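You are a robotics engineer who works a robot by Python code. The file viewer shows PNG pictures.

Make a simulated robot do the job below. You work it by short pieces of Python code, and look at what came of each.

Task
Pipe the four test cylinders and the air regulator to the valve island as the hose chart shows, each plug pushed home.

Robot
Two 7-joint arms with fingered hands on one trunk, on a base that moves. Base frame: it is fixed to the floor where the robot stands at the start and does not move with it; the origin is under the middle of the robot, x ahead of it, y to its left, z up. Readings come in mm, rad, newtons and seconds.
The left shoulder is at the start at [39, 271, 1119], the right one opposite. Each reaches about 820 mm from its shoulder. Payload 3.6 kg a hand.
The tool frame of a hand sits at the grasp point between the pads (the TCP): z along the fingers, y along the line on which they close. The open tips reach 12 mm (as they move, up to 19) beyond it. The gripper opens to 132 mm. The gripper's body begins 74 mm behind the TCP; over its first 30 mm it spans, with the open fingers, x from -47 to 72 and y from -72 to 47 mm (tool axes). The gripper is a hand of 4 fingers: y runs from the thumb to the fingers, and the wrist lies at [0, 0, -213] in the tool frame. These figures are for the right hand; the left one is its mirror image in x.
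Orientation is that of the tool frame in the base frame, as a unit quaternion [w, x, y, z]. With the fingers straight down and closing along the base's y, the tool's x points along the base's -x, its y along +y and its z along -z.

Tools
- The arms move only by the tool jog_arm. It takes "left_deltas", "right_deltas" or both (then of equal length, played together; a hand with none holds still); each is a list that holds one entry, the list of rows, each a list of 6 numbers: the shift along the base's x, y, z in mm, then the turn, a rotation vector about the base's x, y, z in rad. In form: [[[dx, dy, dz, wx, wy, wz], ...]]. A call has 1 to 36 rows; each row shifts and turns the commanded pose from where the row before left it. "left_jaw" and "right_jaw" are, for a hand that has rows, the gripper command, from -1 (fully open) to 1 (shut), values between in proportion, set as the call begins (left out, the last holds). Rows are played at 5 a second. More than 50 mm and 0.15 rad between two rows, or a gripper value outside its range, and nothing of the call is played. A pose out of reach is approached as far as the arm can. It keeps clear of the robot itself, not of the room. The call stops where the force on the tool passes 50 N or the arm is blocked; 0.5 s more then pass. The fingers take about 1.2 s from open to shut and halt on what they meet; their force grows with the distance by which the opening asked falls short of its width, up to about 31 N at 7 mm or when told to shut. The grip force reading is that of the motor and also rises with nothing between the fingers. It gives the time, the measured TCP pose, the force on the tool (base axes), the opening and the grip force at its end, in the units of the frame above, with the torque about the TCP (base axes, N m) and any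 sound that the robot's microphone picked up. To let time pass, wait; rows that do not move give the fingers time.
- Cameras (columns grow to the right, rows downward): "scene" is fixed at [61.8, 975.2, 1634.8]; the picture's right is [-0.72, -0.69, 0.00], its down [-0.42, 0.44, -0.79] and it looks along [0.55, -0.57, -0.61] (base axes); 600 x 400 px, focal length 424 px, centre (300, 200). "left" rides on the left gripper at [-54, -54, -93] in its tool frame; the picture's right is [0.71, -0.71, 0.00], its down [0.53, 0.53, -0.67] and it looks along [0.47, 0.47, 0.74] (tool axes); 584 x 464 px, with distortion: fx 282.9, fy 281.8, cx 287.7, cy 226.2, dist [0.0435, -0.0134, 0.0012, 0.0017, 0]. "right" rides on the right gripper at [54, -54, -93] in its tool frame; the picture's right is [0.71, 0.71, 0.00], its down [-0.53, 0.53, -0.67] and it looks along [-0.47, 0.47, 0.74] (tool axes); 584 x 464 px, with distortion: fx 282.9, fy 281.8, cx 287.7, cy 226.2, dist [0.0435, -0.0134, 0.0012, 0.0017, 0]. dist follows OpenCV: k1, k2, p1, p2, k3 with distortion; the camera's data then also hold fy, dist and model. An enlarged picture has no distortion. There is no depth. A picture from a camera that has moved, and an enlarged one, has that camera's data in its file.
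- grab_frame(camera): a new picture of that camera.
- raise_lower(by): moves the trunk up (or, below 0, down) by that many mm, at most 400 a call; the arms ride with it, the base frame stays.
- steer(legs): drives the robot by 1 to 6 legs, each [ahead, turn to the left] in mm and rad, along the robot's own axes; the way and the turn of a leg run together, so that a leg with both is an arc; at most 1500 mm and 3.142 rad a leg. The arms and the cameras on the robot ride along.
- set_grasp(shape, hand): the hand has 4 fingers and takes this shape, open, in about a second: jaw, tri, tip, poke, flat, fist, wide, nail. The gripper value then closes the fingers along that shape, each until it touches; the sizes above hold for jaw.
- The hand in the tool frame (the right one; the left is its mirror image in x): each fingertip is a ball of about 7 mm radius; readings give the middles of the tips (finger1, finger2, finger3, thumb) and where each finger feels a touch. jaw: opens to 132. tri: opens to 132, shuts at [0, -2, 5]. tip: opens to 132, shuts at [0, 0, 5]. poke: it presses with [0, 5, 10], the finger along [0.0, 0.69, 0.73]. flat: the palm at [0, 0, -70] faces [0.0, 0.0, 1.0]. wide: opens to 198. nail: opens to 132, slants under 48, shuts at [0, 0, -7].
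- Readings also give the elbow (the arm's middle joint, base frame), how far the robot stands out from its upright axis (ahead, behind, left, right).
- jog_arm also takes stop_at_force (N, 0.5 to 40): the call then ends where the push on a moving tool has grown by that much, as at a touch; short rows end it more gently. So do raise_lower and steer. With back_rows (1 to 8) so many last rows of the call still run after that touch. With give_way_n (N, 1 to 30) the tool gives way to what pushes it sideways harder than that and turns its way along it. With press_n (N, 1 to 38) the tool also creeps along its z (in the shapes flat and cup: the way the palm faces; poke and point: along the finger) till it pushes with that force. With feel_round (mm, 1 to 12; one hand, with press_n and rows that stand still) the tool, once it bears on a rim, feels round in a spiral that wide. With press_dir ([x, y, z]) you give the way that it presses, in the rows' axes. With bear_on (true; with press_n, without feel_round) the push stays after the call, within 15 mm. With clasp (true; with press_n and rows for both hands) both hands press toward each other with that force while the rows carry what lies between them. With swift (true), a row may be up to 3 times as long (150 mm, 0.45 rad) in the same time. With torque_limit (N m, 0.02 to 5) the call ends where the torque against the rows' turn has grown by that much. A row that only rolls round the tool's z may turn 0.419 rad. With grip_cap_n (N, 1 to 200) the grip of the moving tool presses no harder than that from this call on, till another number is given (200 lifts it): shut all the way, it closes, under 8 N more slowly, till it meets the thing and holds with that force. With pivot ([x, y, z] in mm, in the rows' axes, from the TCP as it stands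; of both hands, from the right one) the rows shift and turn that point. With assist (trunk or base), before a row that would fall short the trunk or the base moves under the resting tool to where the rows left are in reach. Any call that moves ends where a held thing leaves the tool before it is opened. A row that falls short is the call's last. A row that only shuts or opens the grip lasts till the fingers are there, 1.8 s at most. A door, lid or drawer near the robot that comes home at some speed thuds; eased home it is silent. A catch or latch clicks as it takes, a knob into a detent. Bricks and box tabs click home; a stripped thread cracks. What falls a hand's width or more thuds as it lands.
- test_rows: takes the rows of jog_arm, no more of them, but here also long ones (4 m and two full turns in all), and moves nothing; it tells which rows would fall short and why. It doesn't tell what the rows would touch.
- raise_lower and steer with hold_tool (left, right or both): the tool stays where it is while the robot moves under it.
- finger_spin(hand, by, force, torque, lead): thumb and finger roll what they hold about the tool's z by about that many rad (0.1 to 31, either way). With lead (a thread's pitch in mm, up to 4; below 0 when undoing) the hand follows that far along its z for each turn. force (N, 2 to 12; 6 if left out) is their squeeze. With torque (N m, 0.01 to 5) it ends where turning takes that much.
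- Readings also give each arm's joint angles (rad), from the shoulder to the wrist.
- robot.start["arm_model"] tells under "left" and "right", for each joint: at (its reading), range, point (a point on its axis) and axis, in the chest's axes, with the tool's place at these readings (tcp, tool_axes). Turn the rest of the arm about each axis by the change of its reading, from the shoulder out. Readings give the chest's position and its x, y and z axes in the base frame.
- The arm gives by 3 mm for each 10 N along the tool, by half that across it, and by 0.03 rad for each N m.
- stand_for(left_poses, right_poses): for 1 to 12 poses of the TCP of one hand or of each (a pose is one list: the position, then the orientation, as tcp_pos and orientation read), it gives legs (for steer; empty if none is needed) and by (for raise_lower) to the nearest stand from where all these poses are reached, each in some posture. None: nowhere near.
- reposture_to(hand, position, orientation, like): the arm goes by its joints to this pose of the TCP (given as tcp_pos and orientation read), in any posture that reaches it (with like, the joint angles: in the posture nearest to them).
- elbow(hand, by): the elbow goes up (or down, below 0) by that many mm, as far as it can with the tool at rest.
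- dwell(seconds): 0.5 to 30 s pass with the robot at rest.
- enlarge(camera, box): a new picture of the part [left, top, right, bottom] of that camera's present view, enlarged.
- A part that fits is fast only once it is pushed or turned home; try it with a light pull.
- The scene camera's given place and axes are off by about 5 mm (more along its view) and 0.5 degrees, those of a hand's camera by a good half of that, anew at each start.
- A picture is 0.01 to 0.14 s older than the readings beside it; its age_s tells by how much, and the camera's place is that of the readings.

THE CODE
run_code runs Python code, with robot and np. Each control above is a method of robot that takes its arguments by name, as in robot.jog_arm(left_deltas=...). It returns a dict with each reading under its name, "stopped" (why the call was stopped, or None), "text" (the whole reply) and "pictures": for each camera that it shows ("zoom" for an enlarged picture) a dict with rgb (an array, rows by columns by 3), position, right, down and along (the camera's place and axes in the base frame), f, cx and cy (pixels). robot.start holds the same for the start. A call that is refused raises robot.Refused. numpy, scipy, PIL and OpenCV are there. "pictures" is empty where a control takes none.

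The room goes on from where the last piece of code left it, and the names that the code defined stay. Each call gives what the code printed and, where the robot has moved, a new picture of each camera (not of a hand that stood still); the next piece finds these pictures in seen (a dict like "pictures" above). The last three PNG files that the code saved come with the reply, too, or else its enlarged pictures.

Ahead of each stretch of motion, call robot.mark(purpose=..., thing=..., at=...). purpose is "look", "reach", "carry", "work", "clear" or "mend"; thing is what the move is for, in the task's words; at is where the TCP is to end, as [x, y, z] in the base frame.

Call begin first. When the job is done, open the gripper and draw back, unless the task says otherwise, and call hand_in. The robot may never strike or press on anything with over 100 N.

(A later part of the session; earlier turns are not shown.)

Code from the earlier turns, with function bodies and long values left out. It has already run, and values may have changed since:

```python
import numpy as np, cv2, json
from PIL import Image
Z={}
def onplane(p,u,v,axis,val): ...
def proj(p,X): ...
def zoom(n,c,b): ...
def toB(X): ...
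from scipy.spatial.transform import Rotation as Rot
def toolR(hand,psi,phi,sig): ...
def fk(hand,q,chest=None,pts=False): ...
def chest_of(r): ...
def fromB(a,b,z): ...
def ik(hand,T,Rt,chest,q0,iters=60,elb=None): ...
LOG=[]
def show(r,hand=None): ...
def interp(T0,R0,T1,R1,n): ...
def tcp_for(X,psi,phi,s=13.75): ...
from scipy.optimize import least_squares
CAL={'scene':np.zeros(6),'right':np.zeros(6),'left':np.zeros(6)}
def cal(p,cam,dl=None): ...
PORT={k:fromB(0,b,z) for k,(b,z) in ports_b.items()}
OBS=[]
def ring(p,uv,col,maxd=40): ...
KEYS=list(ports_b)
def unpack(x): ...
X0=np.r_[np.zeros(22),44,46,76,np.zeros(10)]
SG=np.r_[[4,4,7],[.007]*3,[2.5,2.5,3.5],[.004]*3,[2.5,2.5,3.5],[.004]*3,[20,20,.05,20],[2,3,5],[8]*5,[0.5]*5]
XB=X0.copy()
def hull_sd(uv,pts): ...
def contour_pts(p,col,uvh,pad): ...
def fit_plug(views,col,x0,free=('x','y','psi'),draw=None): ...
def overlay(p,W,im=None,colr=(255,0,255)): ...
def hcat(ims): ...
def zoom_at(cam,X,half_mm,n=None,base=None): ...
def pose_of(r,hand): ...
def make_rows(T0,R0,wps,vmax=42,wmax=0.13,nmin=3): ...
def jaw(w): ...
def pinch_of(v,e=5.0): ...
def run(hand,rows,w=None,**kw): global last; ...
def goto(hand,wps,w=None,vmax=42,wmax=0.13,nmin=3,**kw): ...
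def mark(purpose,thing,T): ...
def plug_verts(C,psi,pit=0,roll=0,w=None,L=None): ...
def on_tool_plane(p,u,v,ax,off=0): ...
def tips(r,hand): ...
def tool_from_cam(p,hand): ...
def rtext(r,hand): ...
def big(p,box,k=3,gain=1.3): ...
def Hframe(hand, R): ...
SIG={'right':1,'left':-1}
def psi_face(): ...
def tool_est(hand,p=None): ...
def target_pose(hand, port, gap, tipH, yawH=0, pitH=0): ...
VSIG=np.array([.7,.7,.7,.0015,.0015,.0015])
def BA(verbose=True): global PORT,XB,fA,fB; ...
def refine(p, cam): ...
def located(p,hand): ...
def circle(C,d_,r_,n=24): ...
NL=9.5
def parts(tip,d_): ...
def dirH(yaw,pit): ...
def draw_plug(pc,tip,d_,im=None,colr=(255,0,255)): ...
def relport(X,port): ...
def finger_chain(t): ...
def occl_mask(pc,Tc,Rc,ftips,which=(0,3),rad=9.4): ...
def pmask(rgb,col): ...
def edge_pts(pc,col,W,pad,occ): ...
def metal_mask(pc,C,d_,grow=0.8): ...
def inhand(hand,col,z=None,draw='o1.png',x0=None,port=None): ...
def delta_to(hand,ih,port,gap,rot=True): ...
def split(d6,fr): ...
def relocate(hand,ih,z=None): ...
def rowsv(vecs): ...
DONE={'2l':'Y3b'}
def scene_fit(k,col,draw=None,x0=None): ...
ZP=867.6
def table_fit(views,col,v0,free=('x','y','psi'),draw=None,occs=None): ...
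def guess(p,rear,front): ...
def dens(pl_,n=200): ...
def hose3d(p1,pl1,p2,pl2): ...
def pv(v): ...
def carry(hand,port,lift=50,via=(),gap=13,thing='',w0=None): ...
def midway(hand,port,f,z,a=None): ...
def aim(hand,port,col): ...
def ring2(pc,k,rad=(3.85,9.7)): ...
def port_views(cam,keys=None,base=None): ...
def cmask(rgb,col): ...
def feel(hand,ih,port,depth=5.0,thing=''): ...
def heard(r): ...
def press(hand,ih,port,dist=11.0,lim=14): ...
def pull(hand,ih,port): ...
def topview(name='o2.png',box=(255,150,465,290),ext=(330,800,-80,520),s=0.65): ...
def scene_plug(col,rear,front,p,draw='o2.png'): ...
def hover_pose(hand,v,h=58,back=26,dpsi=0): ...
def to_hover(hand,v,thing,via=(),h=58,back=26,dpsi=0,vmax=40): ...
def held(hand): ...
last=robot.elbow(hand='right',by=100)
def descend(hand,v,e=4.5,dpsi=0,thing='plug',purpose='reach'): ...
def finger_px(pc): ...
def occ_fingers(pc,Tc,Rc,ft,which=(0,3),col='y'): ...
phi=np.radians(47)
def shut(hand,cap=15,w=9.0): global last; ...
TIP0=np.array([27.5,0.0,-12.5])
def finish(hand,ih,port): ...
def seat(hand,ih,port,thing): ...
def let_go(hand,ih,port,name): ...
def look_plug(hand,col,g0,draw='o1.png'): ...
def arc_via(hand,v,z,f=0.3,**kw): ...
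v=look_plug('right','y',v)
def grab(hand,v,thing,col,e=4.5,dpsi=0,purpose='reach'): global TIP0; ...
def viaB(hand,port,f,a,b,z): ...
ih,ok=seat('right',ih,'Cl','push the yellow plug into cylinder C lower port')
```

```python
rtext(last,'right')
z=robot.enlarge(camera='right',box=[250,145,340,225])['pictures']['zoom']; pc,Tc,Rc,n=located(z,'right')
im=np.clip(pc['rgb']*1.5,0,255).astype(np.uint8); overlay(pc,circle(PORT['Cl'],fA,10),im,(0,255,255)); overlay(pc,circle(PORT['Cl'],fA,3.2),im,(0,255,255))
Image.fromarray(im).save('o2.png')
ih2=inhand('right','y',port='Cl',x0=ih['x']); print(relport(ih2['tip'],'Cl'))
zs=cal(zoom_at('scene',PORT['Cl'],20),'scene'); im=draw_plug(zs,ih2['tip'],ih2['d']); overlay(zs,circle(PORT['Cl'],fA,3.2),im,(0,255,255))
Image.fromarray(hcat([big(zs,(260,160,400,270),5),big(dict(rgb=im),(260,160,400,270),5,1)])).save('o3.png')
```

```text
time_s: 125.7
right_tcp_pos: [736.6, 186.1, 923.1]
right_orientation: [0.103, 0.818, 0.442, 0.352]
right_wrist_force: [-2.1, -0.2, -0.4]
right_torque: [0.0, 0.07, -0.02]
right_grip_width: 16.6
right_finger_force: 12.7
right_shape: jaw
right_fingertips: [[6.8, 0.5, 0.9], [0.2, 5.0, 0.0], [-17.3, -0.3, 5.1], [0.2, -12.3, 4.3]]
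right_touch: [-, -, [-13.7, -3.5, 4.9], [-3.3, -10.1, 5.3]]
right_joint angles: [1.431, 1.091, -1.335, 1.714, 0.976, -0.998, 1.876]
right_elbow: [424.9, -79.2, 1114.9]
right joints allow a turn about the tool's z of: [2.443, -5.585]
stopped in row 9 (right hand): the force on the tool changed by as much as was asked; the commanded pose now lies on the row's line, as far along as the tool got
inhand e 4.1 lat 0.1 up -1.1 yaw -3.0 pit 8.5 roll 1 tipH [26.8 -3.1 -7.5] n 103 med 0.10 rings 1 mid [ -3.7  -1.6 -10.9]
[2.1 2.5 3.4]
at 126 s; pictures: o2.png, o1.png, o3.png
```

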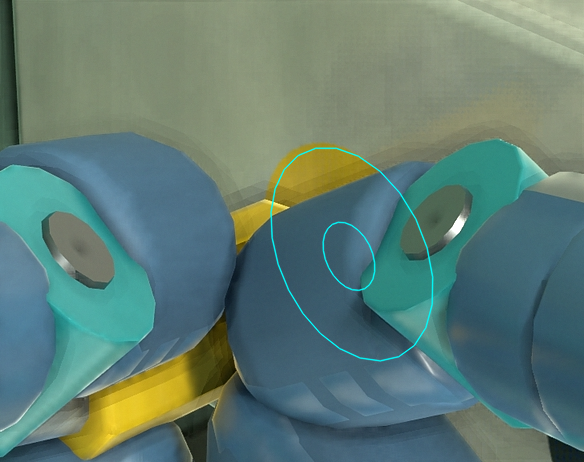

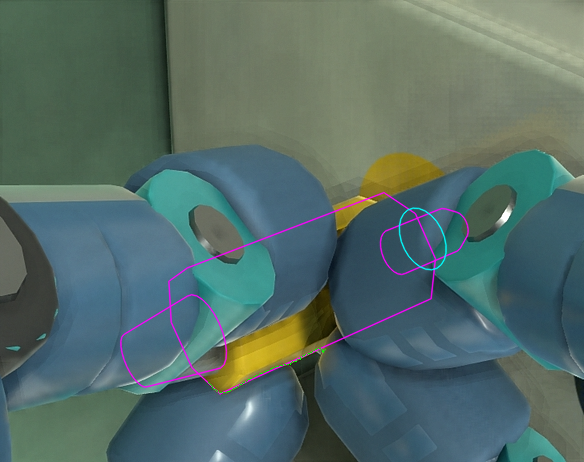

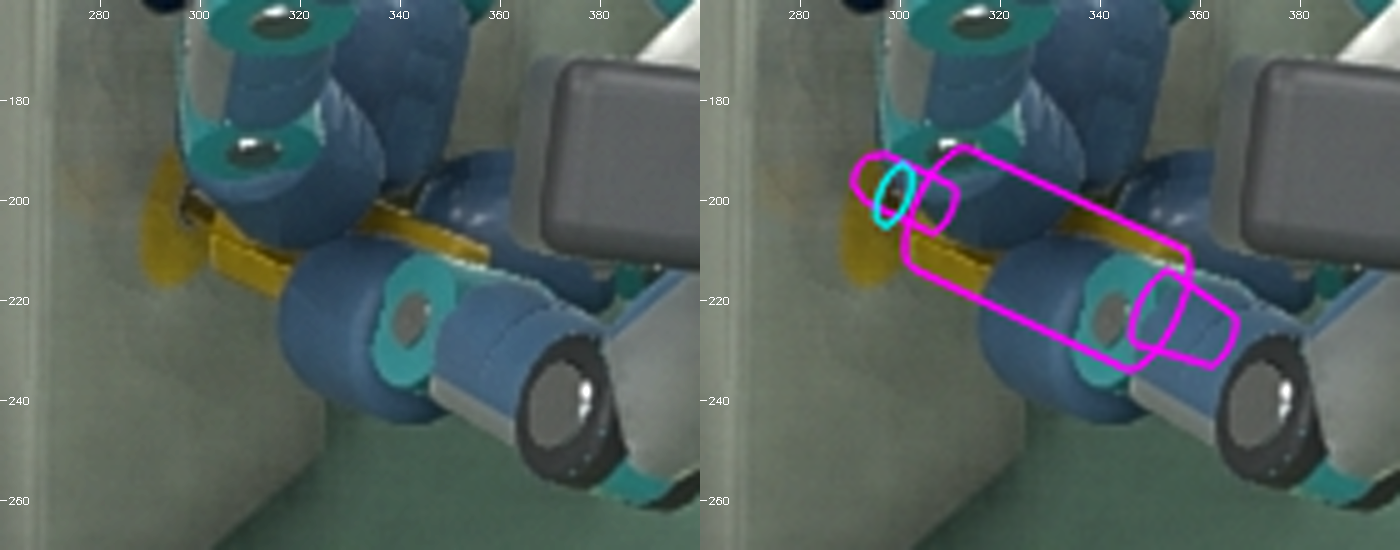

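```python
def press(hand,ih,port,dist=11.0,lim=14,corr=np.zeros(3)):
    n=int(np.ceil(dist/1.4)); r=run(hand,rowsv([fA*dist/n+(corr/2 if i<2 else 0) for i in range(n)]),stop_at_force=lim); F=np.array(r[hand+'_wrist_force'])
    print('press:',r['stopped'],'F',F,heard(r),'gf',r[hand+'_finger_force'],r[hand+'_fingertips'][2:])
    port_views(hand,keys=[k for k in KEYS if k!=port]); ih=relocate(hand,ih); print('tip rel port',relport(ih['tip'],port))
    Image.fromarray(draw_plug(ih['pc'],PORT[port]+fA*NL,fA)).save('o1.png'); ih['snap']=any('snap' in h_ or 'click' in h_ for h_ in heard(r)); ih['F']=float(-F@fA); return ih
ih=press('right',ih,'Cl',dist=12.6,corr=-1.0*fB)
if ih['snap']: ih=pull('right',ih,'Cl')
Image.fromarray(big(cal(zoom_at('scene',PORT['Cl'],20),'scene'),(260,160,400,270),5)).save('o3.png')
```

```text
press: None F [-12.3  -1.7  -0.2] ['heard: snap'] gf 15.3 [[-17.3, -0.3, 5.1], [0.1, -10.4, 3.9]]
right []
tip rel port [11.8  0.4  0.7]
right [('Cu', [-0.5, -1.2], 0.5, np.float64(0.98))]
pull: F [ 3.4  1.6 -1.2] along 3.6 [] tip rel port [9.1 0.5 1.2] room 17.6
at 129 s; pictures: scene, right, o1.png, o3.png
```

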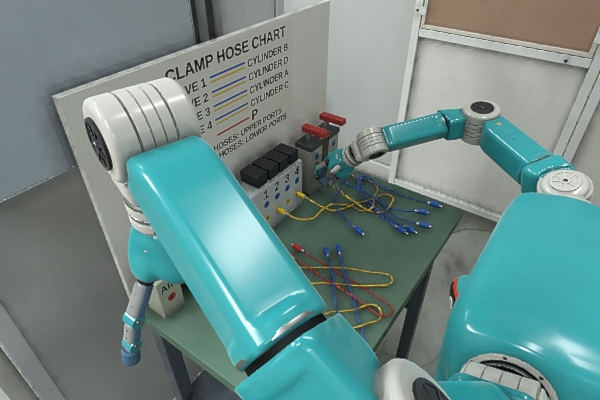

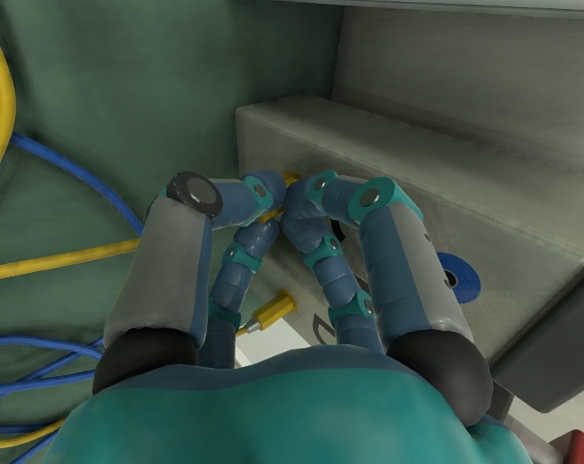

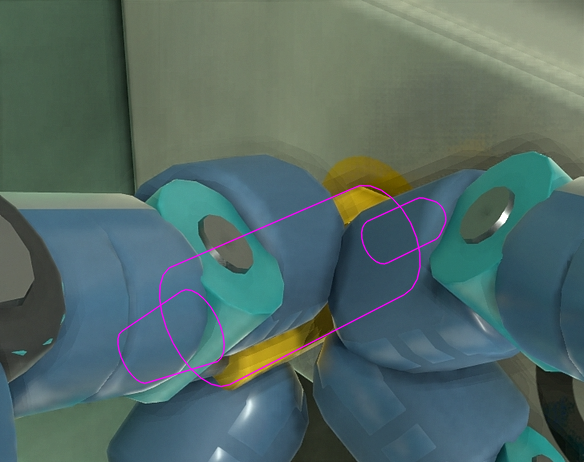

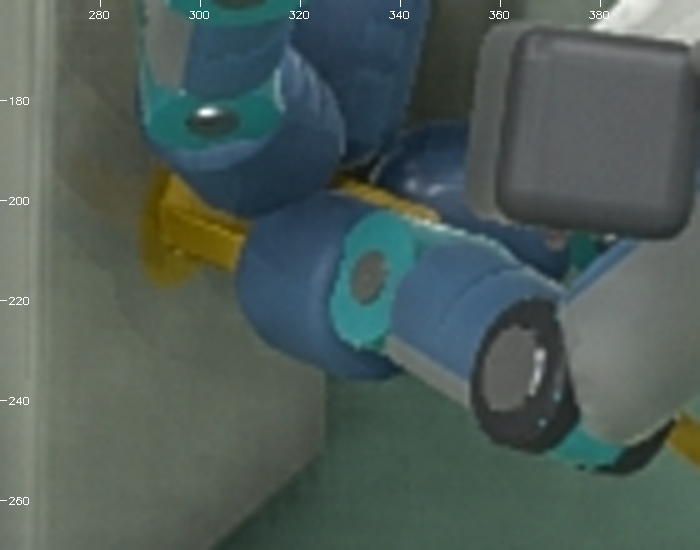

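```python
ihC=ih
vY1={}
for k,g0 in (('Y1a',dict(x=525,y=657,psi=np.radians(58))),('Y1b',dict(x=491,y=679,psi=np.radians(58)))):
    vY1[k]=table_fit([cal(Z['c2b'],'right'),cal(Z['plug1'],'scene')],'y',g0,draw='o%s.png'%k[-1]); print(k,pv(vY1[k]),toB([vY1[k]['x'],vY1[k]['y'],ZP]))
v=vY1['Y1b']; T,R=pose_of(last,'left'); Th,Rh=hover_pose('left',v,back=30)
def longrows(T,R,poses):
    rows=[]
    for T1,R1 in poses:
        rows.append([float(x) for x in np.r_[T1-T,Rot.from_matrix(R1@R.T).as_rotvec()]]); T,R=T1,R1
    return rows
ps_=[(Th,Rh),(tcp_for(pinch_of(v),v['psi'],phi),Rh),(Th,Rh),target_pose('left','3l',13,TIP0),target_pose('left','3l',-16,TIP0),target_pose('left','Al',40,TIP0),target_pose('left','AIR',-16,TIP0)]
print(robot.test_rows(left_deltas=[longrows(T,R,ps_)])['text'])
chest=chest_of(last); S_=fk('left',last['left_joint angles'],chest,True)[2][1]; Tg,Rg=ps_[4]; print(np.linalg.norm(Tg-213*Rg[:,2]-S_),toB(S_))
```

```text
Y1a {'z': 867.6, 'pit': 0.0, 'roll': -1.41, 'x': 527.57, 'y': 651.65, 'psi': 55.83, 'med': 0.4, 'n': 215.0} [-165.3  309.5    7.6]
Y1b {'z': 867.6, 'pit': 0.0, 'roll': 0.27, 'x': 493.92, 'y': 673.81, 'psi': 55.28, 'med': 0.54, 'n': 252.0} [-195.8  335.9    7.6]
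left hand would fall short: row 4, 5 (row 4: the arm would meet the robot's body; short by 74.0 mm and 0.157 rad; another posture of the arm reaches the last pose; with assist the robot looks for a place from which the rows are in reach)
left fingertips at the last pose, as now bent (base frame): [[715.0, 685.0, 960.0], [700.0, 787.0, 960.0], [631.0, 777.0, 884.0], [645.0, 675.0, 884.0]]
601.5515878951151 [-622.3  343.1  257.6]
at 129 s; pictures: scene, oa.png, ob.png
```

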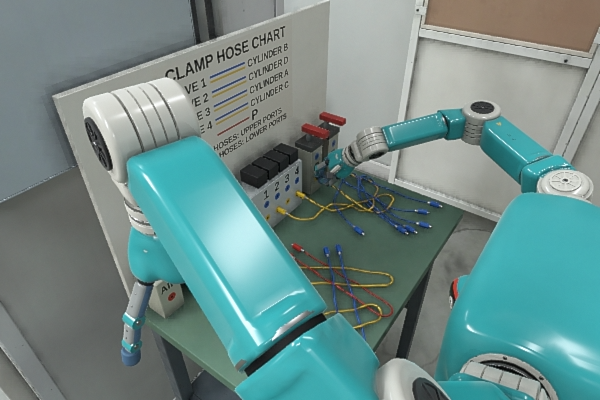

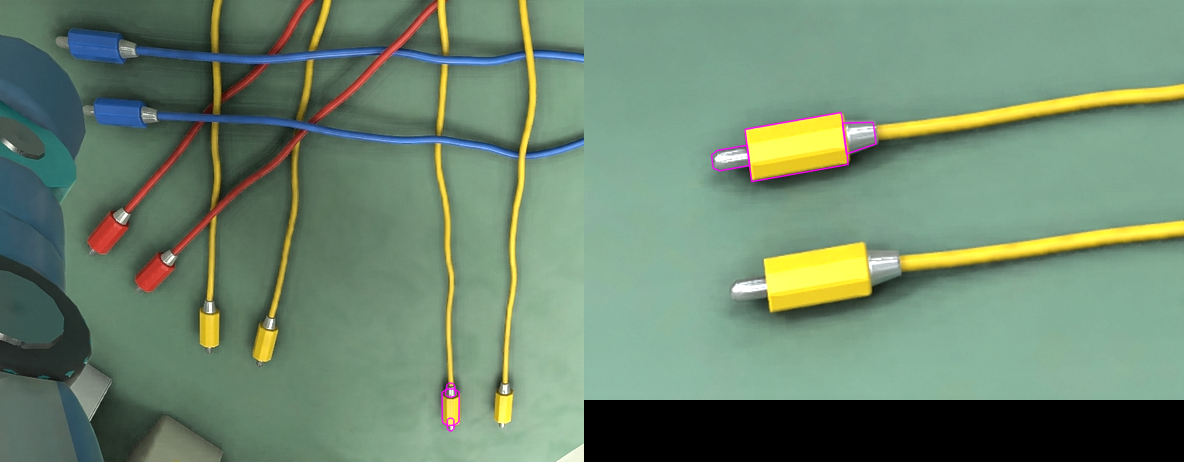

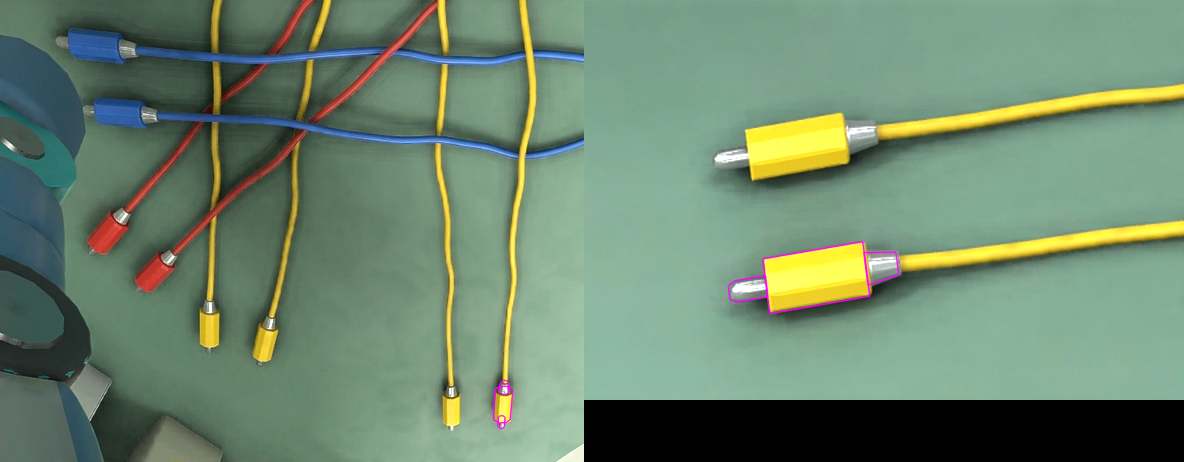

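```python
T,R=pose_of(last,'right'); Th,Rh=hover_pose('right',v,back=30)
ps_=[(T+[-20,0,50],R),(Th,Rh),(tcp_for(pinch_of(v),v['psi'],phi),Rh),(Th,Rh),target_pose('right','3l',13,TIP0),target_pose('right','3l',-16,TIP0)]
print(robot.test_rows(right_deltas=[longrows(T,R,ps_)])['text'])
ps_=[(T+[-20,0,50],R),target_pose('right','P',13,TIP0),target_pose('right','P',-16,TIP0),target_pose('right','Bu',30,TIP0),target_pose('right','Bu',-16,TIP0)]
print(robot.test_rows(right_deltas=[longrows(T,R,ps_)])['text'])
```

```text
every row is in reach
right fingertips at the last pose, as now bent (base frame): [[729.0, 327.0, 925.0], [729.0, 319.0, 925.0], [724.0, 309.0, 911.0], [723.0, 329.0, 915.0]]
right hand would fall short: row 5 (row 5: the arm would meet the robot's body; short by 13.0 mm and 0.0 rad; no clear posture reaches the last pose from here; it does with the base 100.0 mm ahead and 0.0 to the left; it does with the tool turned by [0.175, 0.017, 0.192] rad about the base axes; with assist the robot looks for a place from which the rows are in reach)
right fingertips at the last pose, as now bent (base frame): [[697.0, 554.0, 1000.0], [696.0, 546.0, 1000.0], [691.0, 536.0, 986.0], [691.0, 556.0, 990.0]]
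at 129 s; pictures: scene
```

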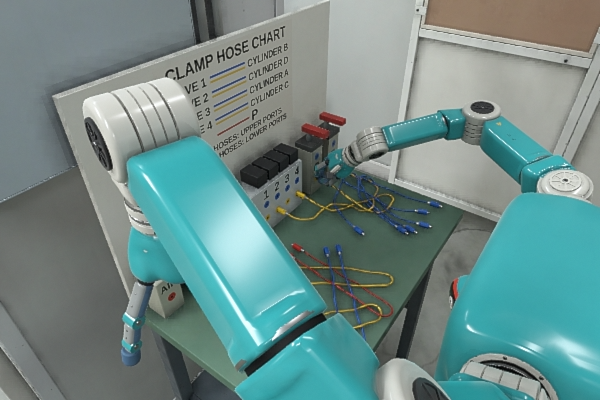

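```python
let_go('right',ihC,'Cl','Y4b')
T,R=pose_of(last,'right'); Th,Rh=hover_pose('right',v,back=30); m=interp(T,R,Th,Rh,100)[20]; X=fromB(-110,-110,0); X[2]=975
r=to_hover('right',v,'plug of the third yellow hose',via=[(X,m[1])],back=30,vmax=46)
port_views('right'); v=look_plug('right','y',v)
```

```text
slide None [4.4, 0.6, 0.6]
let go: None [-0.7, 0.4, 0.4] [] 29.1
stopped: None t 135.2
right tcp [477.1, 648.9, 939.4] B [-215.7  313.5   79.4] F [-0.5, 0.8, -0.2] w 29.1 gf 0.1 q [1.73, 0.072, -1.33, 1.442, 0.881, -1.035, 1.895] elb [436.4, 233.1, 1106.1]
   tips [[21.0, -0.6, 5.0], [-0.8, 20.8, 4.7], [-21.3, -0.1, 4.9], [0.6, -21.2, 4.8]] []
right [('Bl', [-1.0, -0.7], 0.6, np.float64(1.0))]
{'z': 867.6, 'pit': 0.0, 'roll': 7.03, 'x': 493.31, 'y': 674.22, 'psi': 55.07, 'med': 0.05, 'n': 403.0} B [-196.3  336.4    7.6]
at 135 s; pictures: scene, right, o1.png
```

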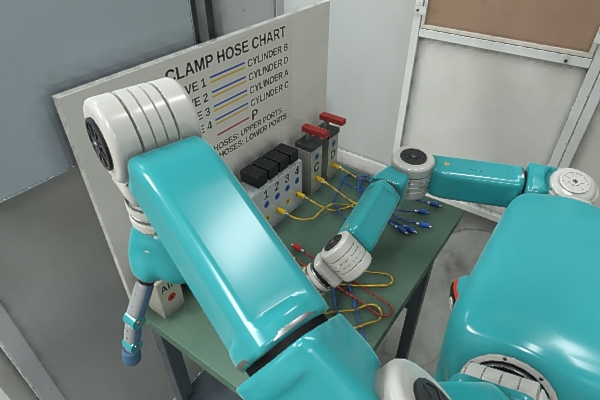

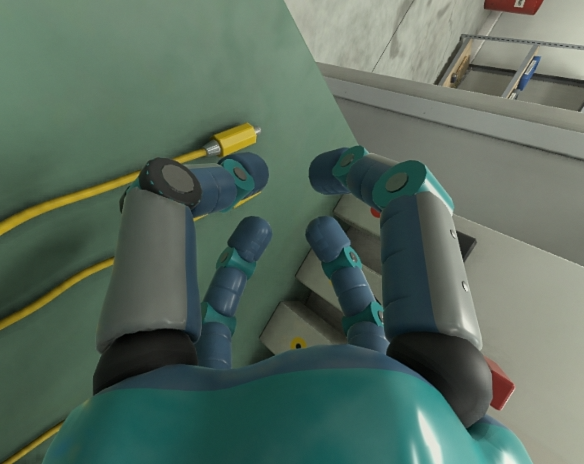

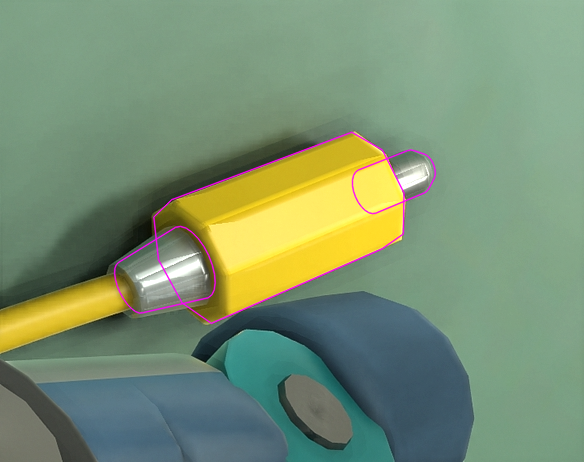

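```python
if grab('right',v,'plug of the third yellow hose','y',e=5.0):
    r=carry('right','3l',lift=80,via=[viaB('right','3l',0.35,-170,230,990),viaB('right','3l',0.75,-125,50,985),viaB('right','3l',0.97,-58,-40,948)],thing='yellow plug to valve 3 lower port')
    if r and held('right'): ih=aim('right','3l','y')
```

```text
above: err [ -1.9   3.3 -14.9]
None
down: tcp-target [ 1.8 -2.  15.2] F [0.9, 0.1, -0.4] touch None rear tips z [881.9 882.2]
tips too high 882.0425996725521
at 137 s; pictures: scene, right
```

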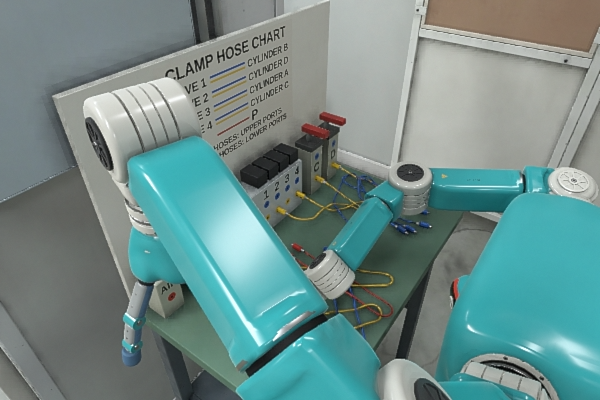

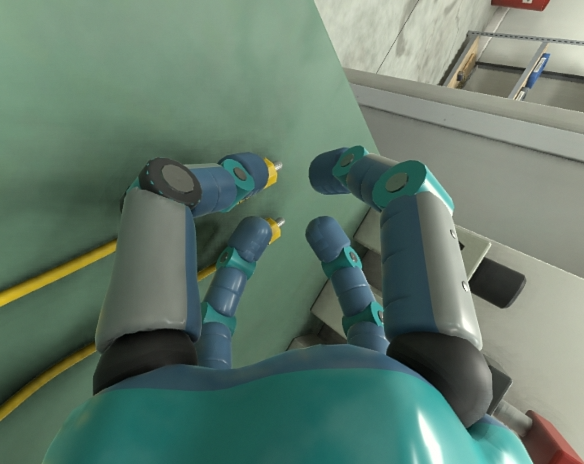

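```python
print(LOG[-2]['text'].split('right_tcp_pos')[1]); print(LOG[-1]['text'].split('right_tcp_pos')[1])
print(robot.test_rows(right_deltas=[rowsv([[0,0,-8],[0,0,-8],[0,0,-5]])])['text'])
```

```text
: [494.4, 669.7, 895.4]
right_orientation: [-0.034, 0.589, 0.703, 0.398]
right_wrist_force: [-0.9, -0.3, -0.1]
right_torque: [-0.02, 0.02, 0.0]
right_grip_width: 29.1
right_finger_force: 0.0
right_shape: jaw
right_fingertips: [[21.0, -0.6, 5.0], [-0.8, 20.8, 4.7], [-21.3, -0.1, 4.9], [0.6, -21.2, 4.8]]
right_joint angles: [1.676, -0.024, -1.388, 1.257, 0.846, -0.93, 1.855]
right_elbow: [421.8, 258.3, 1081.6]
right joints allow a turn about the tool's z of: [1.047, 0.0]
trunk travel left (down, up): [-357.0, 319.0]
robot x, y, heading: [70.7, 353.8, 0.146]
stands out: [501.0, 260.0, 561.0, 357.0]
chest position: [82.7, 352.6, 1079.3]
chest axes: [[0.9879, 0.1435, -0.0594], [-0.1438, 0.9896, -0.0001], [0.0588, 0.0086, 0.9982]]
: [494.0, 669.7, 896.0]
right_orientation: [-0.033, 0.589, 0.702, 0.398]
right_wrist_force: [0.9, 0.1, -0.4]
right_torque: [0.01, 0.04, -0.03]
right_grip_width: 29.1
right_finger_force: 0.1
right_shape: jaw
right_fingertips: [[21.0, -0.6, 5.0], [-0.8, 20.8, 4.7], [-21.3, -0.1, 4.9], [0.6, -21.2, 4.8]]
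right_joint angles: [1.674, -0.024, -1.388, 1.258, 0.843, -0.932, 1.857]
right_elbow: [425.9, 258.0, 1077.6]
right hand out of reach, approached as far as the arm can: row 1 (row 1: the arm would meet the robot's body; short by 5.0 mm and 0.0 rad)
right joints allow a turn about the tool's z of: [1.047, 0.0]
trunk travel left (down, up): [-357.0, 319.0]
robot x, y, heading: [70.7, 353.8, 0.146]
stands out: [501.0, 260.0, 560.0, 357.0]
chest position: [82.8, 352.6, 1079.3]
chest axes: [[0.9879, 0.1435, -0.0595], [-0.1438, 0.9896, -0.0001], [0.0588, 0.0086, 0.9982]]
every row is in reach
right fingertips at the last pose, as now bent (base frame): [[488.0, 690.0, 882.0], [512.0, 673.0, 882.0], [501.0, 656.0, 861.0], [476.0, 673.0, 861.0]]
at 137 s; pictures: scene
```

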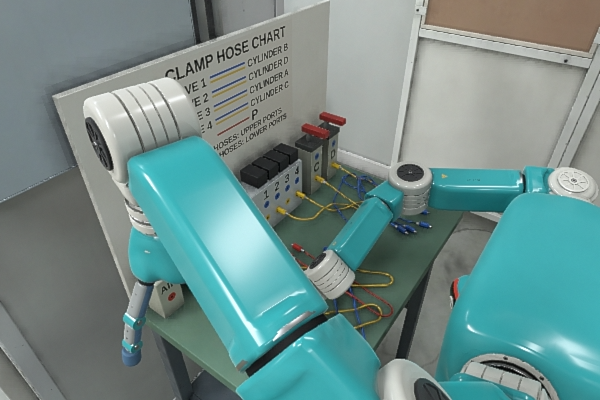

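```python
for rows in (rowsv([[-2,2,-4],[0,0,-6],[0,0,-8]]),rowsv([[-4,4,-4],[0,0,-6],[0,0,-8]]),rowsv([[-2,2,0]]),rowsv([[0,0,-5],[-2,2,-2],[0,0,-10]])):
    print(robot.test_rows(right_deltas=[rows])['text'].split('\n')[0])
T,R=pose_of(last,'right'); q=np.array(last['right_joint angles']); chest=chest_of(last)
Tf,Rf,P,A=fk('right',q,chest,True); J=np.vstack([np.cross(A,Tf-P).T/200,A.T]); ns=np.linalg.svd(J)[2][-1]
for s in (-0.6,-0.3,0.3,0.6):
    q2,ok=ik('right',Tf,Rf,chest,q+s*ns); print(s,q2.round(2).tolist(),fk('right',q2,chest,True)[2][3])
```

```text
every row is in reach
right hand would fall short: row 1 (row 1: the arm would meet the robot's body; short by 7.0 mm and 0.0 rad; the last pose is in reach with the trunk moved by -300.0 mm; with assist the robot looks for a place from which the rows are in reach)
every row is in reach
every row is in reach
-0.6 [1.41, -0.12, -1.07, 1.25, 0.6, -1.13, 1.59] [ 408.6  255.1 1004.5]
-0.3 [1.54, -0.06, -1.23, 1.26, 0.72, -1.04, 1.73] [ 420.5  253.1 1040.3]
0.3 [1.82, -0.01, -1.55, 1.26, 0.95, -0.81, 1.98] [ 420.3  262.9 1116.8]
0.6 [1.95, -0.02, -1.71, 1.26, 1.06, -0.68, 2.1] [ 408.   274.1 1151.4]
at 137 s; pictures: scene
```

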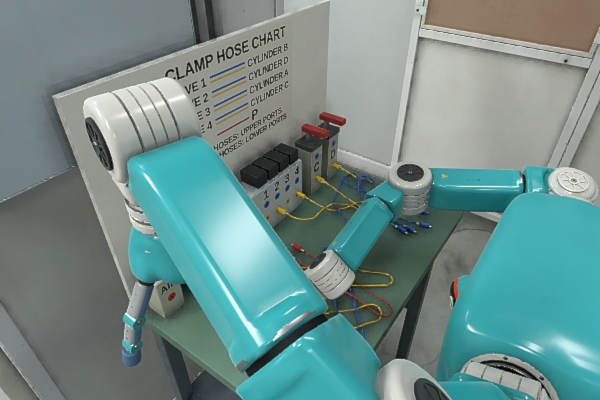

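```python
def touch_down(hand,v,e=4.5,dpsi=0):
    psi=v['psi']+dpsi; Rg=toolR(hand,psi,phi,SIG[hand]); Tg=tcp_for(pinch_of(v,e),psi,phi,s=13.7)
    Te,Re=tool_est(hand); d=Tg-Te; rv=Rot.from_matrix(Rg@Re.T).as_rotvec(); h=max(-d[2]-2.0,3)
    if np.linalg.norm(rv)<0.012: rv*=0
    rows=[[float(x) for x in [d[0],d[1],-h*0.2,*rv]]]+rowsv([[0,0,-h*0.3],[0,0,-h*0.3],[0,0,-h*0.2]]+[[0,0,-1.0]]*8)
    r=run(hand,rows,stop_at_force=2.5); print(r['stopped'],[l for l in r['text'].split('\n') if 'reach' in l]); Te,Re=tool_est(hand)
    tz=(Te+np.array(r[hand+'_fingertips'])@Re.T)[2:,2]; dd=Te-Tg; d_=dirH(psi,0)
    print('down: axial %.1f lateral %.1f up %.1f'%(dd@d_,dd[1]*d_[0]-dd[0]*d_[1],dd[2]),'F',r[hand+'_wrist_force'],'touch',r.get(hand+'_touch'),'rear tips z',tz); return tz.mean()
def grip(hand,col):
    global TIP0
    r=shut(hand); ft=np.array(r[hand+'_fingertips']); rr=np.hypot(ft[2:,0],ft[2:,1])
    if rr.min()<12.5 or r[hand+'_finger_force']<5: return False
    ih=inhand(hand,col,draw='o3.png'); TIP0=np.array([ih['tipH'][0],0,-12.3])
    return bool(ih['x'][2]>-2.8 and 2.3<ih['x'][0]<8.5)
def grab(hand,v,thing,col,e=5.0,dpsi=0,purpose='reach'):
    psi=v['psi']+dpsi; Rg=toolR(hand,psi,phi,SIG[hand]); Tg=tcp_for(pinch_of(v,e),psi,phi,s=13.7); mark(purpose,thing,Tg)
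    run(hand,make_rows(v['Tc'],v['Rc'],[(Tg+[0,0,17],Rg)],vmax=22),w=29)
    tz=touch_down(hand,v,e,dpsi)
    if tz>v['z']+3.0: print('tips too high',tz); return False
    return grip(hand,col)
tz=touch_down('right',v,5.0,np.radians(3))
if tz<ZP+3 and grip('right','y'):
    r=carry('right','3l',lift=80,via=[viaB('right','3l',0.35,-160,230,990),viaB('right','3l',0.75,-120,50,985),viaB('right','3l',0.97,-58,-40,948)],thing='yellow plug to valve 3 lower port')
    if r and held('right'): ih=aim('right','3l','y')
```

```text
stopped in row 7 (right hand): the force on the tool changed by as much as was asked; the commanded pose now lies on the row's line, as far along as the tool got []
down: axial -1.2 lateral -0.2 up 0.2 F [-0.5, -0.3, 3.1] touch [None, None, [-26.3, -3.9, 8.9], [-4.0, -21.6, 13.8]] rear tips z [866.7 867.7]
shut: w 16.4 gf 15.2 tips [[4.3, -0.2, -0.2], [-0.5, 5.8, 1.4], [-15.4, -0.4, 4.7], [0.2, -14.5, 5.4]] F [-0.4, 0.2, 0.4] [None, None, [-12.4, -2.7, 5.7], [-2.8, -12.3, 5.1]]
inhand e 5.0 lat -0.1 up 0.9 yaw -3.1 pit -0.7 roll 17 tipH [ 26.4  -1.8 -10.7] n 144 med 0.05 rings 0 mid [ -3.6  -0.1 -11.2]
carried: None w 16.4 gf 15.0 tips [[-15.4, -0.4, 4.7], [0.2, -14.5, 5.4]] F [0.5, 1.0, 0.3] q [1.518, 0.754, -1.358, 1.707, 0.773, -1.267, 2.215] elbow [470.8, 17.7, 1099.6]
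right [('2u', [0.5, 0.5], 1.0, np.float64(0.99)), ('3l', [0.6, 0.5], 0.8, np.float64(1.0))]
inhand e 5.1 lat -0.1 up 0.8 yaw -3.7 pit 0.1 roll 16 tipH [ 26.3  -2.2 -10.3] n 142 med 0.03 rings 2 mid [ -3.6  -0.1 -11.2]
tip rel port [-12.8  -3.4   1.7]
at 145 s; pictures: scene, right, o3.png, o1.png
```

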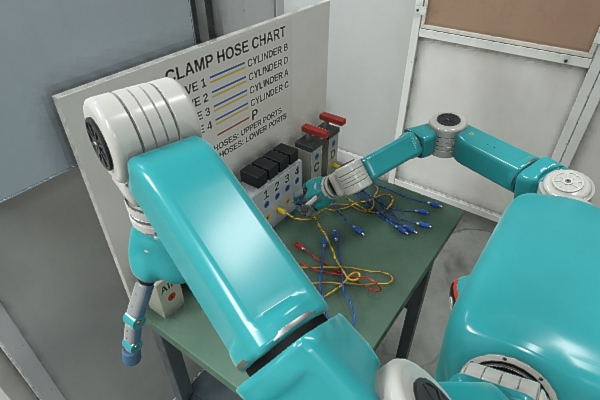

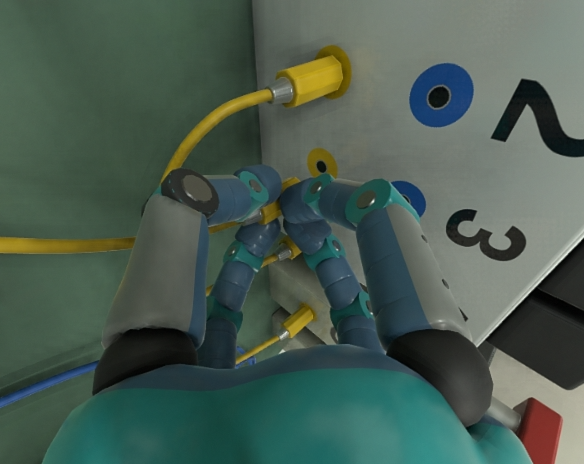

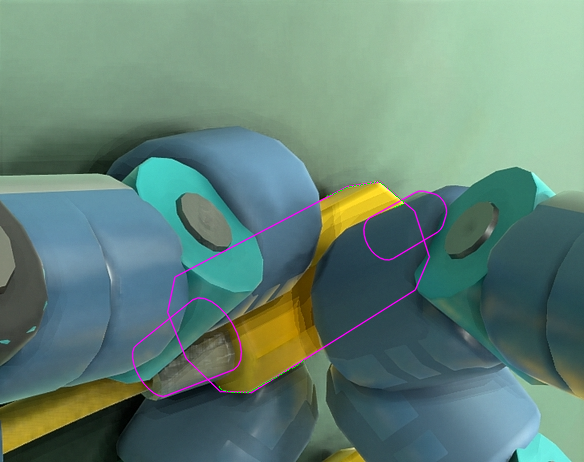

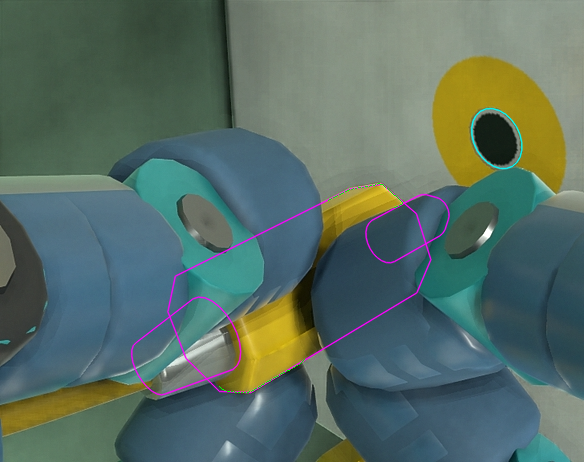

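```python
def seat(hand,ih,port,thing):
    ih=feel(hand,ih,port,depth=4.5,thing=thing); e=relport(ih['tip'],port)
    if e[0]<2.3 or np.hypot(e[1],e[2])>2.2: print('check the entry'); return ih,False
    return finish(hand,ih,port)
ih,ok=seat('right',ih,'3l','push the yellow plug into valve 3 lower port'); print(ok)
Image.fromarray(big(zoom('s2','scene',[270,205,410,325]),(0,0,600,400),2,1.1)).save('o3.png')
```

```text
feel: stopped in row 9 (right hand): the force on the tool changed by as much as was asked; the commanded pose now lies on the row's line, as far along as the tool got F [-1.3, -1.9, -0.9] []
right [('2u', [0.4, -0.8], 1.0, np.float64(0.99))]
tip rel port [2.6 1.8 0.6]
press: None F [-13.3  -3.4   0.2] ['heard: snap'] gf 15.0 [[-15.7, 0.6, 5.4], [0.1, -13.3, 3.9]]
right [('2u', [1.0, 1.1], 1.0, np.float64(0.98))]
tip rel port [11.1  2.1  0.3]
right [('2u', [0.4, 0.6], 1.0, np.float64(0.98))]
pull: F [ 3.6  0.1 -0.6] along 3.6 [] tip rel port [10.1  1.2  0.5] room 16.2
True
at 152 s; pictures: scene, right, o1.png, o3.png
```

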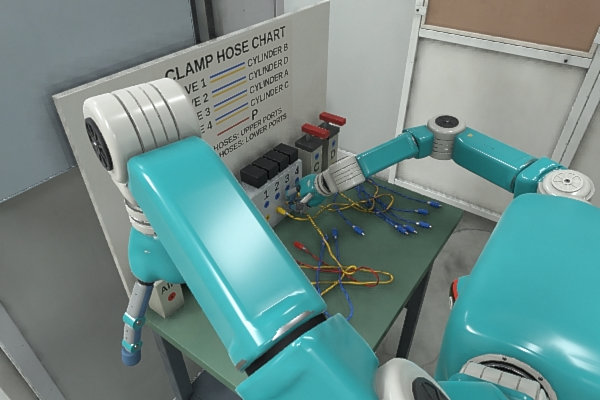

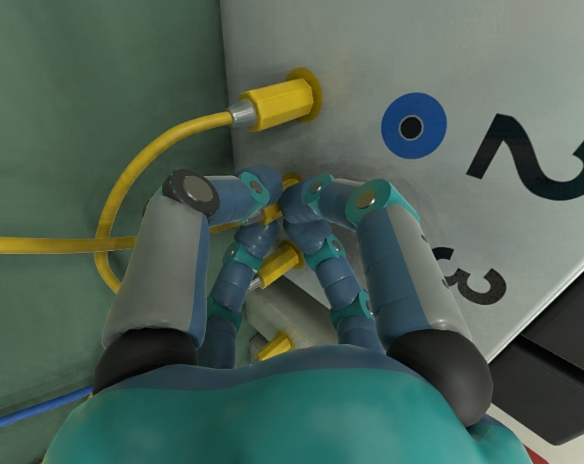

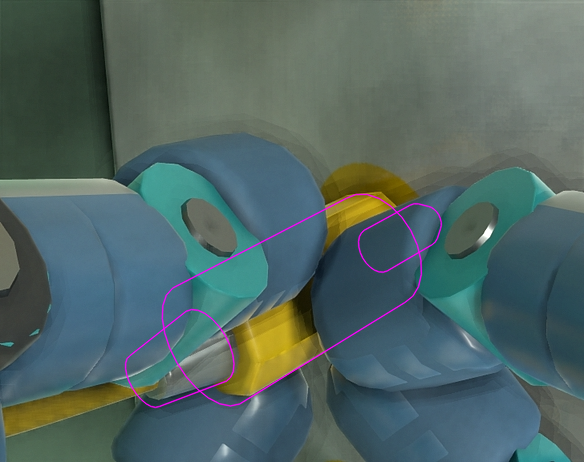

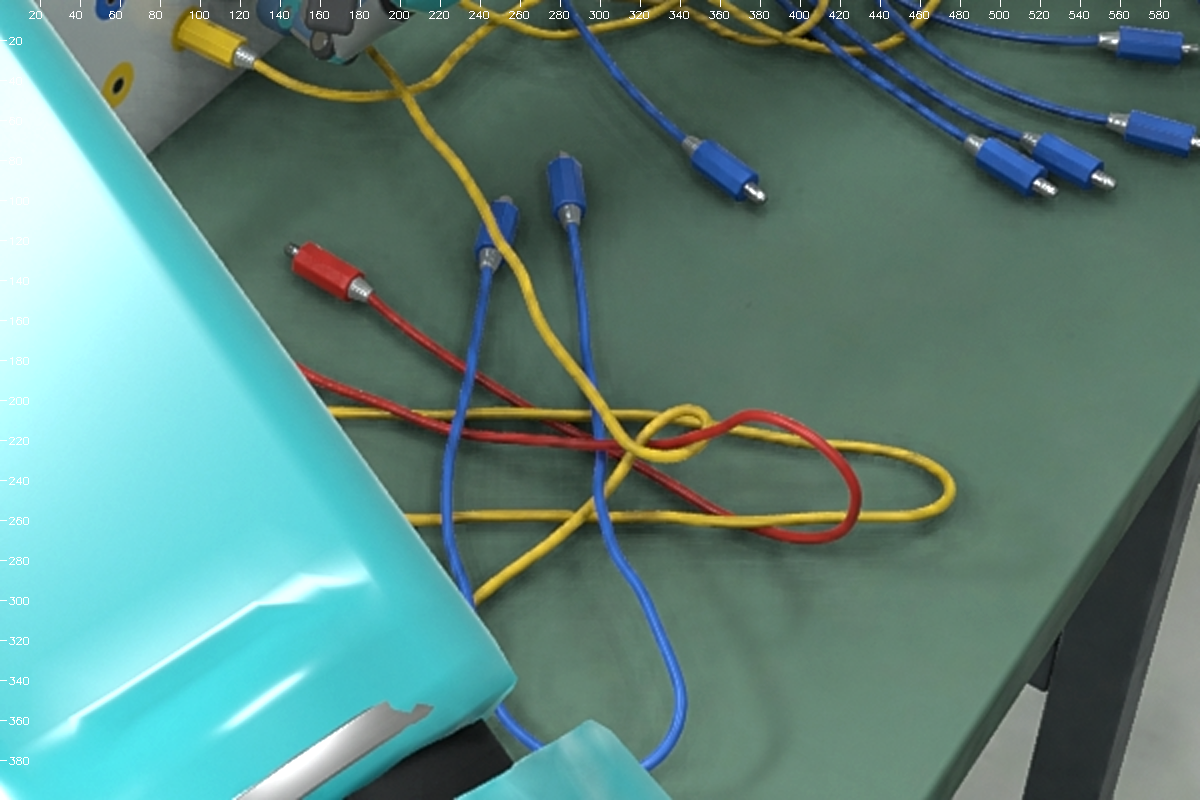

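```python
s2=cal(Z['s2'],'scene'); a_=onplane(s2,320,227,2,875); b_=onplane(s2,297,254,2,866); c_=onplane(s2,240,300,2,863); print(a_,b_,c_)
dirn=(c_-b_)[:2]; dirn/=np.linalg.norm(dirn); est=c_[:2]+dirn*(245-np.linalg.norm((c_-a_)[:2])); print(est,np.degrees(np.arctan2(dirn[1],dirn[0])))
def both(rl,rr,wl=None,wr=None,**kw):
    global last
    n=max(len(rl),len(rr)); rl=rl+[[0.]*6]*(n-len(rl)); rr=rr+[[0.]*6]*(n-len(rr)); a={}
    if wl is not None: a['left_jaw']=jaw(wl)
    if wr is not None: a['right_jaw']=jaw(wr)
    t=robot.test_rows(left_deltas=[rl],right_deltas=[rr])['text']
    if not t.startswith('every row'): print(t); return None
    last=robot.jog_arm(left_deltas=[rl],right_deltas=[rr],**a,**kw); LOG.append({k:v for k,v in last.items() if k!='pictures'})
    print([l for l in last['text'].split('\n') if 'reach' in l or 'stopped' in l or 'heard' in l]); return last
let_go('right',ih,'3l','Y1b')
v=dict(x=est[0],y=est[1],z=ZP,psi=np.radians(55))
Th,Rh=hover_pose('left',v,h=125,back=45)
rl=make_rows(*pose_of(last,'left'),[(Th,Rh)])
T,R=pose_of(last,'right'); Xw=fromB(-130,-130,0); Xw[2]=1000
rr=make_rows(T,R,[(Xw,toolR('right',np.radians(0),phi,1))],vmax=25)
mark('reach','other plug of the third yellow hose',Th-[0,0,125])
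r=both(rl,rr,wl=29); show(last)
```

```text
[474.9 392.7 875. ] [475.2 417.1 866. ] [478.3 474.3 863. ]
[487.3 637.3] 86.8557859168846
slide None [6.7, 0.9, -0.1]
let go: None [0.3, 0.0, -1.3] [] 27.0
[]
stopped: None t 157.5
left tcp [459.1, 599.1, 1008.4] B [-240.2  266.5  148.4] F [0.4, -0.2, -0.2] w 28.8 gf 0.0 q [2.431, 0.693, -2.023, 2.173, -1.525, 1.47, 0.185] elb [289.3, 684.4, 1333.9]
   tips [[-21.3, 0.3, 6.1], [-0.4, 20.6, 4.2], [21.3, 0.7, 5.3], [0.1, -21.0, 4.7]] []
right tcp [621.7, 221.9, 1001.6] B [-129.  -128.9  141.6] F [-0.4, -1.9, 0.6] w 27.1 gf 0.1 q [1.573, 1.079, -1.234, 2.159, 0.93, -1.541, 2.37] elb [432.4, -68.0, 1152.4]
   tips [[20.8, -0.7, 5.3], [-0.2, 19.7, 5.2], [-21.0, 0.4, 6.5], [-0.4, -20.2, 6.1]] []
at 158 s; pictures: scene, right, left
```

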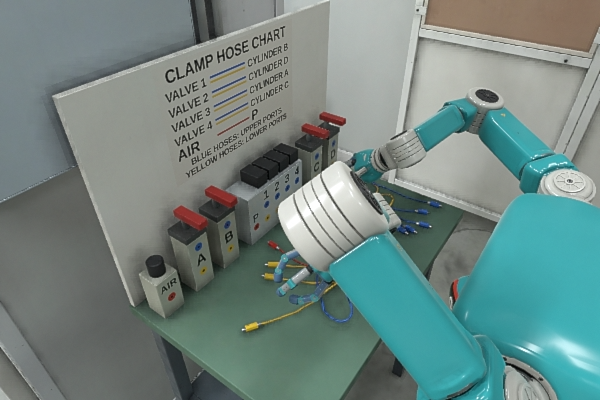

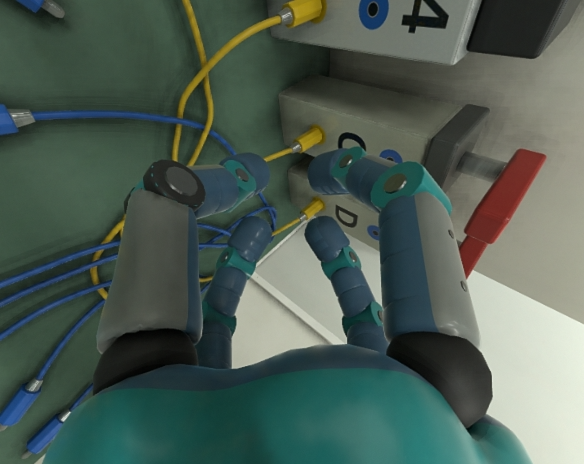

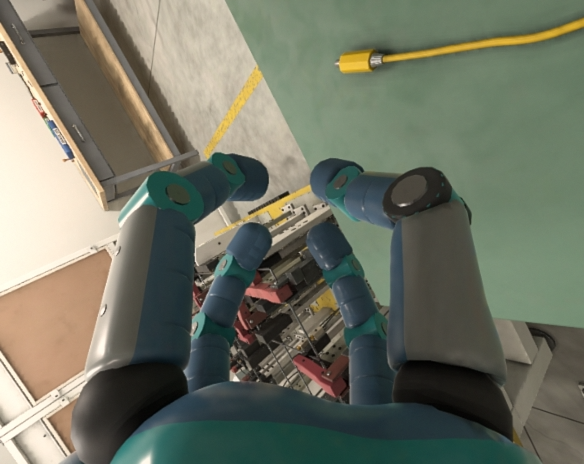

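```python
EXTRA=[]
def BA(verbose=True):
    global XB,PORT,fA,fB
    views={}; ALL=[(c,p,k,uv,None) for c,p,k,uv in OBS]+[(c,p,None,uv,X) for c,p,X,uv in EXTRA]
    for cam,p,k,uv,X in ALL:
        if cam!='scene': views.setdefault((cam,)+tuple(np.round(p['position'],1)),len(views))
    nv=len(views); o_=[];R_=[];xy_=[];vi_=[];ci_=[];ki_=[];EX=[]
    for cam,p,k,uv,X in ALL:
        q=cal(p,cam,np.zeros(6)); R_.append(np.stack([q['right'],q['down'],q['along']],1)); o_.append(p['position'])
        xy_.append([(uv[0]-p['cx'])/p['f'],(uv[1]-p['cy'])/p['f']]); vi_.append(views.get((cam,)+tuple(np.round(p['position'],1)),nv)); ci_.append(['scene','right','left'].index(cam))
        if k: ki_.append(KEYS.index(k))
        else: ki_.append(len(KEYS)+len(EX)); EX.append(X)
    o_,R_,xy_,vi_,ci_,ki_=map(np.array,(o_,R_,xy_,vi_,ci_,ki_)); s0=np.where(ki_>=len(KEYS),0.5,0.08)[:,None]
    def res(x):
        _,P,_,_=unpack(x[:35]); P=np.array([P[k] for k in KEYS]+EX); v=x[35:].reshape(-1,6)
        dl=x[:18].reshape(3,6)[ci_]+np.vstack([v,np.zeros(6)])[vi_]
        c=Rot.from_rotvec(dl[:,3:]).inv().apply(np.einsum('nji,nj->ni',R_,P[ki_]-o_)-dl[:,:3])
        return np.r_[((c[:,:2]-xy_*c[:,2:])/(s0+c[:,2:]*0.00015)).ravel(),(x[:35]-X0)/SG,(v/VSIG).ravel()]
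    s=least_squares(res,np.r_[XB,np.zeros(6*nv)],loss='soft_l1',f_scale=2,x_scale=np.r_[SG,np.tile(VSIG,nv)],max_nfev=10)
    XB=s.x[:35]; cals,PORT,fA,fB=unpack(XB); CAL.update(cals)
    if verbose:
        sd=np.sqrt(np.diag(np.linalg.inv(s.jac.T@s.jac)))
        print('rms',round(np.sqrt(np.mean(s.fun[:2*len(ALL)]**2)),2),'n',len(ALL),'views',nv)
        for i,c in enumerate(CAL): print(c,CAL[c][:3],CAL[c][3:]*1000,'sd',sd[6*i:6*i+3])
        print('bench',np.round(XB[18:25],4).tolist()); print('viewerr rms',np.sqrt(np.mean((s.x[35:].reshape(-1,6)*[1,1,1,1e3,1e3,1e3])**2,0)))
def tie(hand,col,vs,draw=None):
    C=np.array([vs[k] for k in 'xyz']); zr=zoom_at(hand,C,26); pc=cal(zr,hand); Tc,Rc=tool_from_cam(zr,hand)
    u=table_fit([pc],col,vs,draw=draw,occs=[occ_fingers(pc,Tc,Rc,last[hand+'_fingertips'],(0,1,2,3),col)]); print('own',pv(u))
    if u['med']<0.2: EXTRA.append((hand,{a:x for a,x in zr.items() if a!='rgb'},C,proj(pc,[u['x'],u['y'],u['z']])[0]))
vs=table_fit([cal(zoom_at('scene',[527,652,ZP],25),'scene')],'y',vY1['Y1a'],draw='o2.png'); print(pv(vs))
tie('left','y',vs); port_views('right'); BA()
r=to_hover('left',vs,'other plug of the third yellow hose',back=30,vmax=25)
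tie('left','y',vs,'o1.png'); port_views('left'); BA()
```

```text
{'z': 867.6, 'pit': 0.0, 'roll': 31.92, 'x': 526.06, 'y': 645.9, 'psi': 66.66, 'med': 0.16, 'n': 130.0}
own {'z': 867.6, 'pit': 0.0, 'roll': -17.5, 'x': 521.84, 'y': 645.06, 'psi': 67.38, 'med': 0.16, 'n': 387.0}
right [('4u', [-0.3, 0.7], 0.7, np.float64(0.99)), ('Cu', [0.4, 0.6], 0.5, np.float64(0.97)), ('Du', [1.6, 0.6], 0.7, np.float64(0.98))]
rms 1.51 n 143 views 37
scene [-0.3 -3.1 10.6] [ 0.9 -3.   0.1] sd [1.7 1.7 1.7]
right [-0.5  0.9 -2.3] [2.5 2.2 1.7] sd [0.6 0.4 0.5]
left [-0.8 -0.9 -0.7] [ 0.6 -0.4 -0.4] sd [1.5 2.  3. ]
bench [1.4987, 1.0492, 0.0098, 6.3141, 44.0752, 45.0557, 74.9294]
viewerr rms [0.4 0.5 0.2 0.6 0.4 0.2]
stopped: None t 159.1
left tcp [512.8, 616.1, 939.2] B [-184.7  276.2   79.2] F [-0.7, 0.3, 0.6] w 28.8 gf 0.0 q [2.218, 0.546, -2.11, 1.878, -1.548, 1.464, 0.23] elb [345.4, 664.2, 1277.3]
   tips [[-21.3, 0.3, 6.1], [-0.4, 20.6, 4.2], [21.3, 0.7, 5.3], [0.1, -21.0, 4.7]] []
own {'z': 867.6, 'pit': 0.0, 'roll': 20.45, 'x': 524.55, 'y': 646.53, 'psi': 66.95, 'med': 0.04, 'n': 437.0}
left []
rms 1.5 n 144 views 38
scene [-0.1 -2.9 11. ] [ 1.1 -3.2 -0.4] sd [1.8 1.7 1.7]
right [-0.5  1.1 -2.3] [2.7 2.1 1.5] sd [0.6 0.4 0.5]
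left [-1.1 -2.  -1.4] [ 1.3 -0.6 -0.7] sd [1.1 1.4 2.8]
bench [1.4593, 1.023, 0.01, 6.3325, 44.0782, 45.0895, 74.9768]
viewerr rms [0.4 0.5 0.2 0.5 0.4 0.2]
at 159 s; pictures: scene, left, o2.png, o1.png
```

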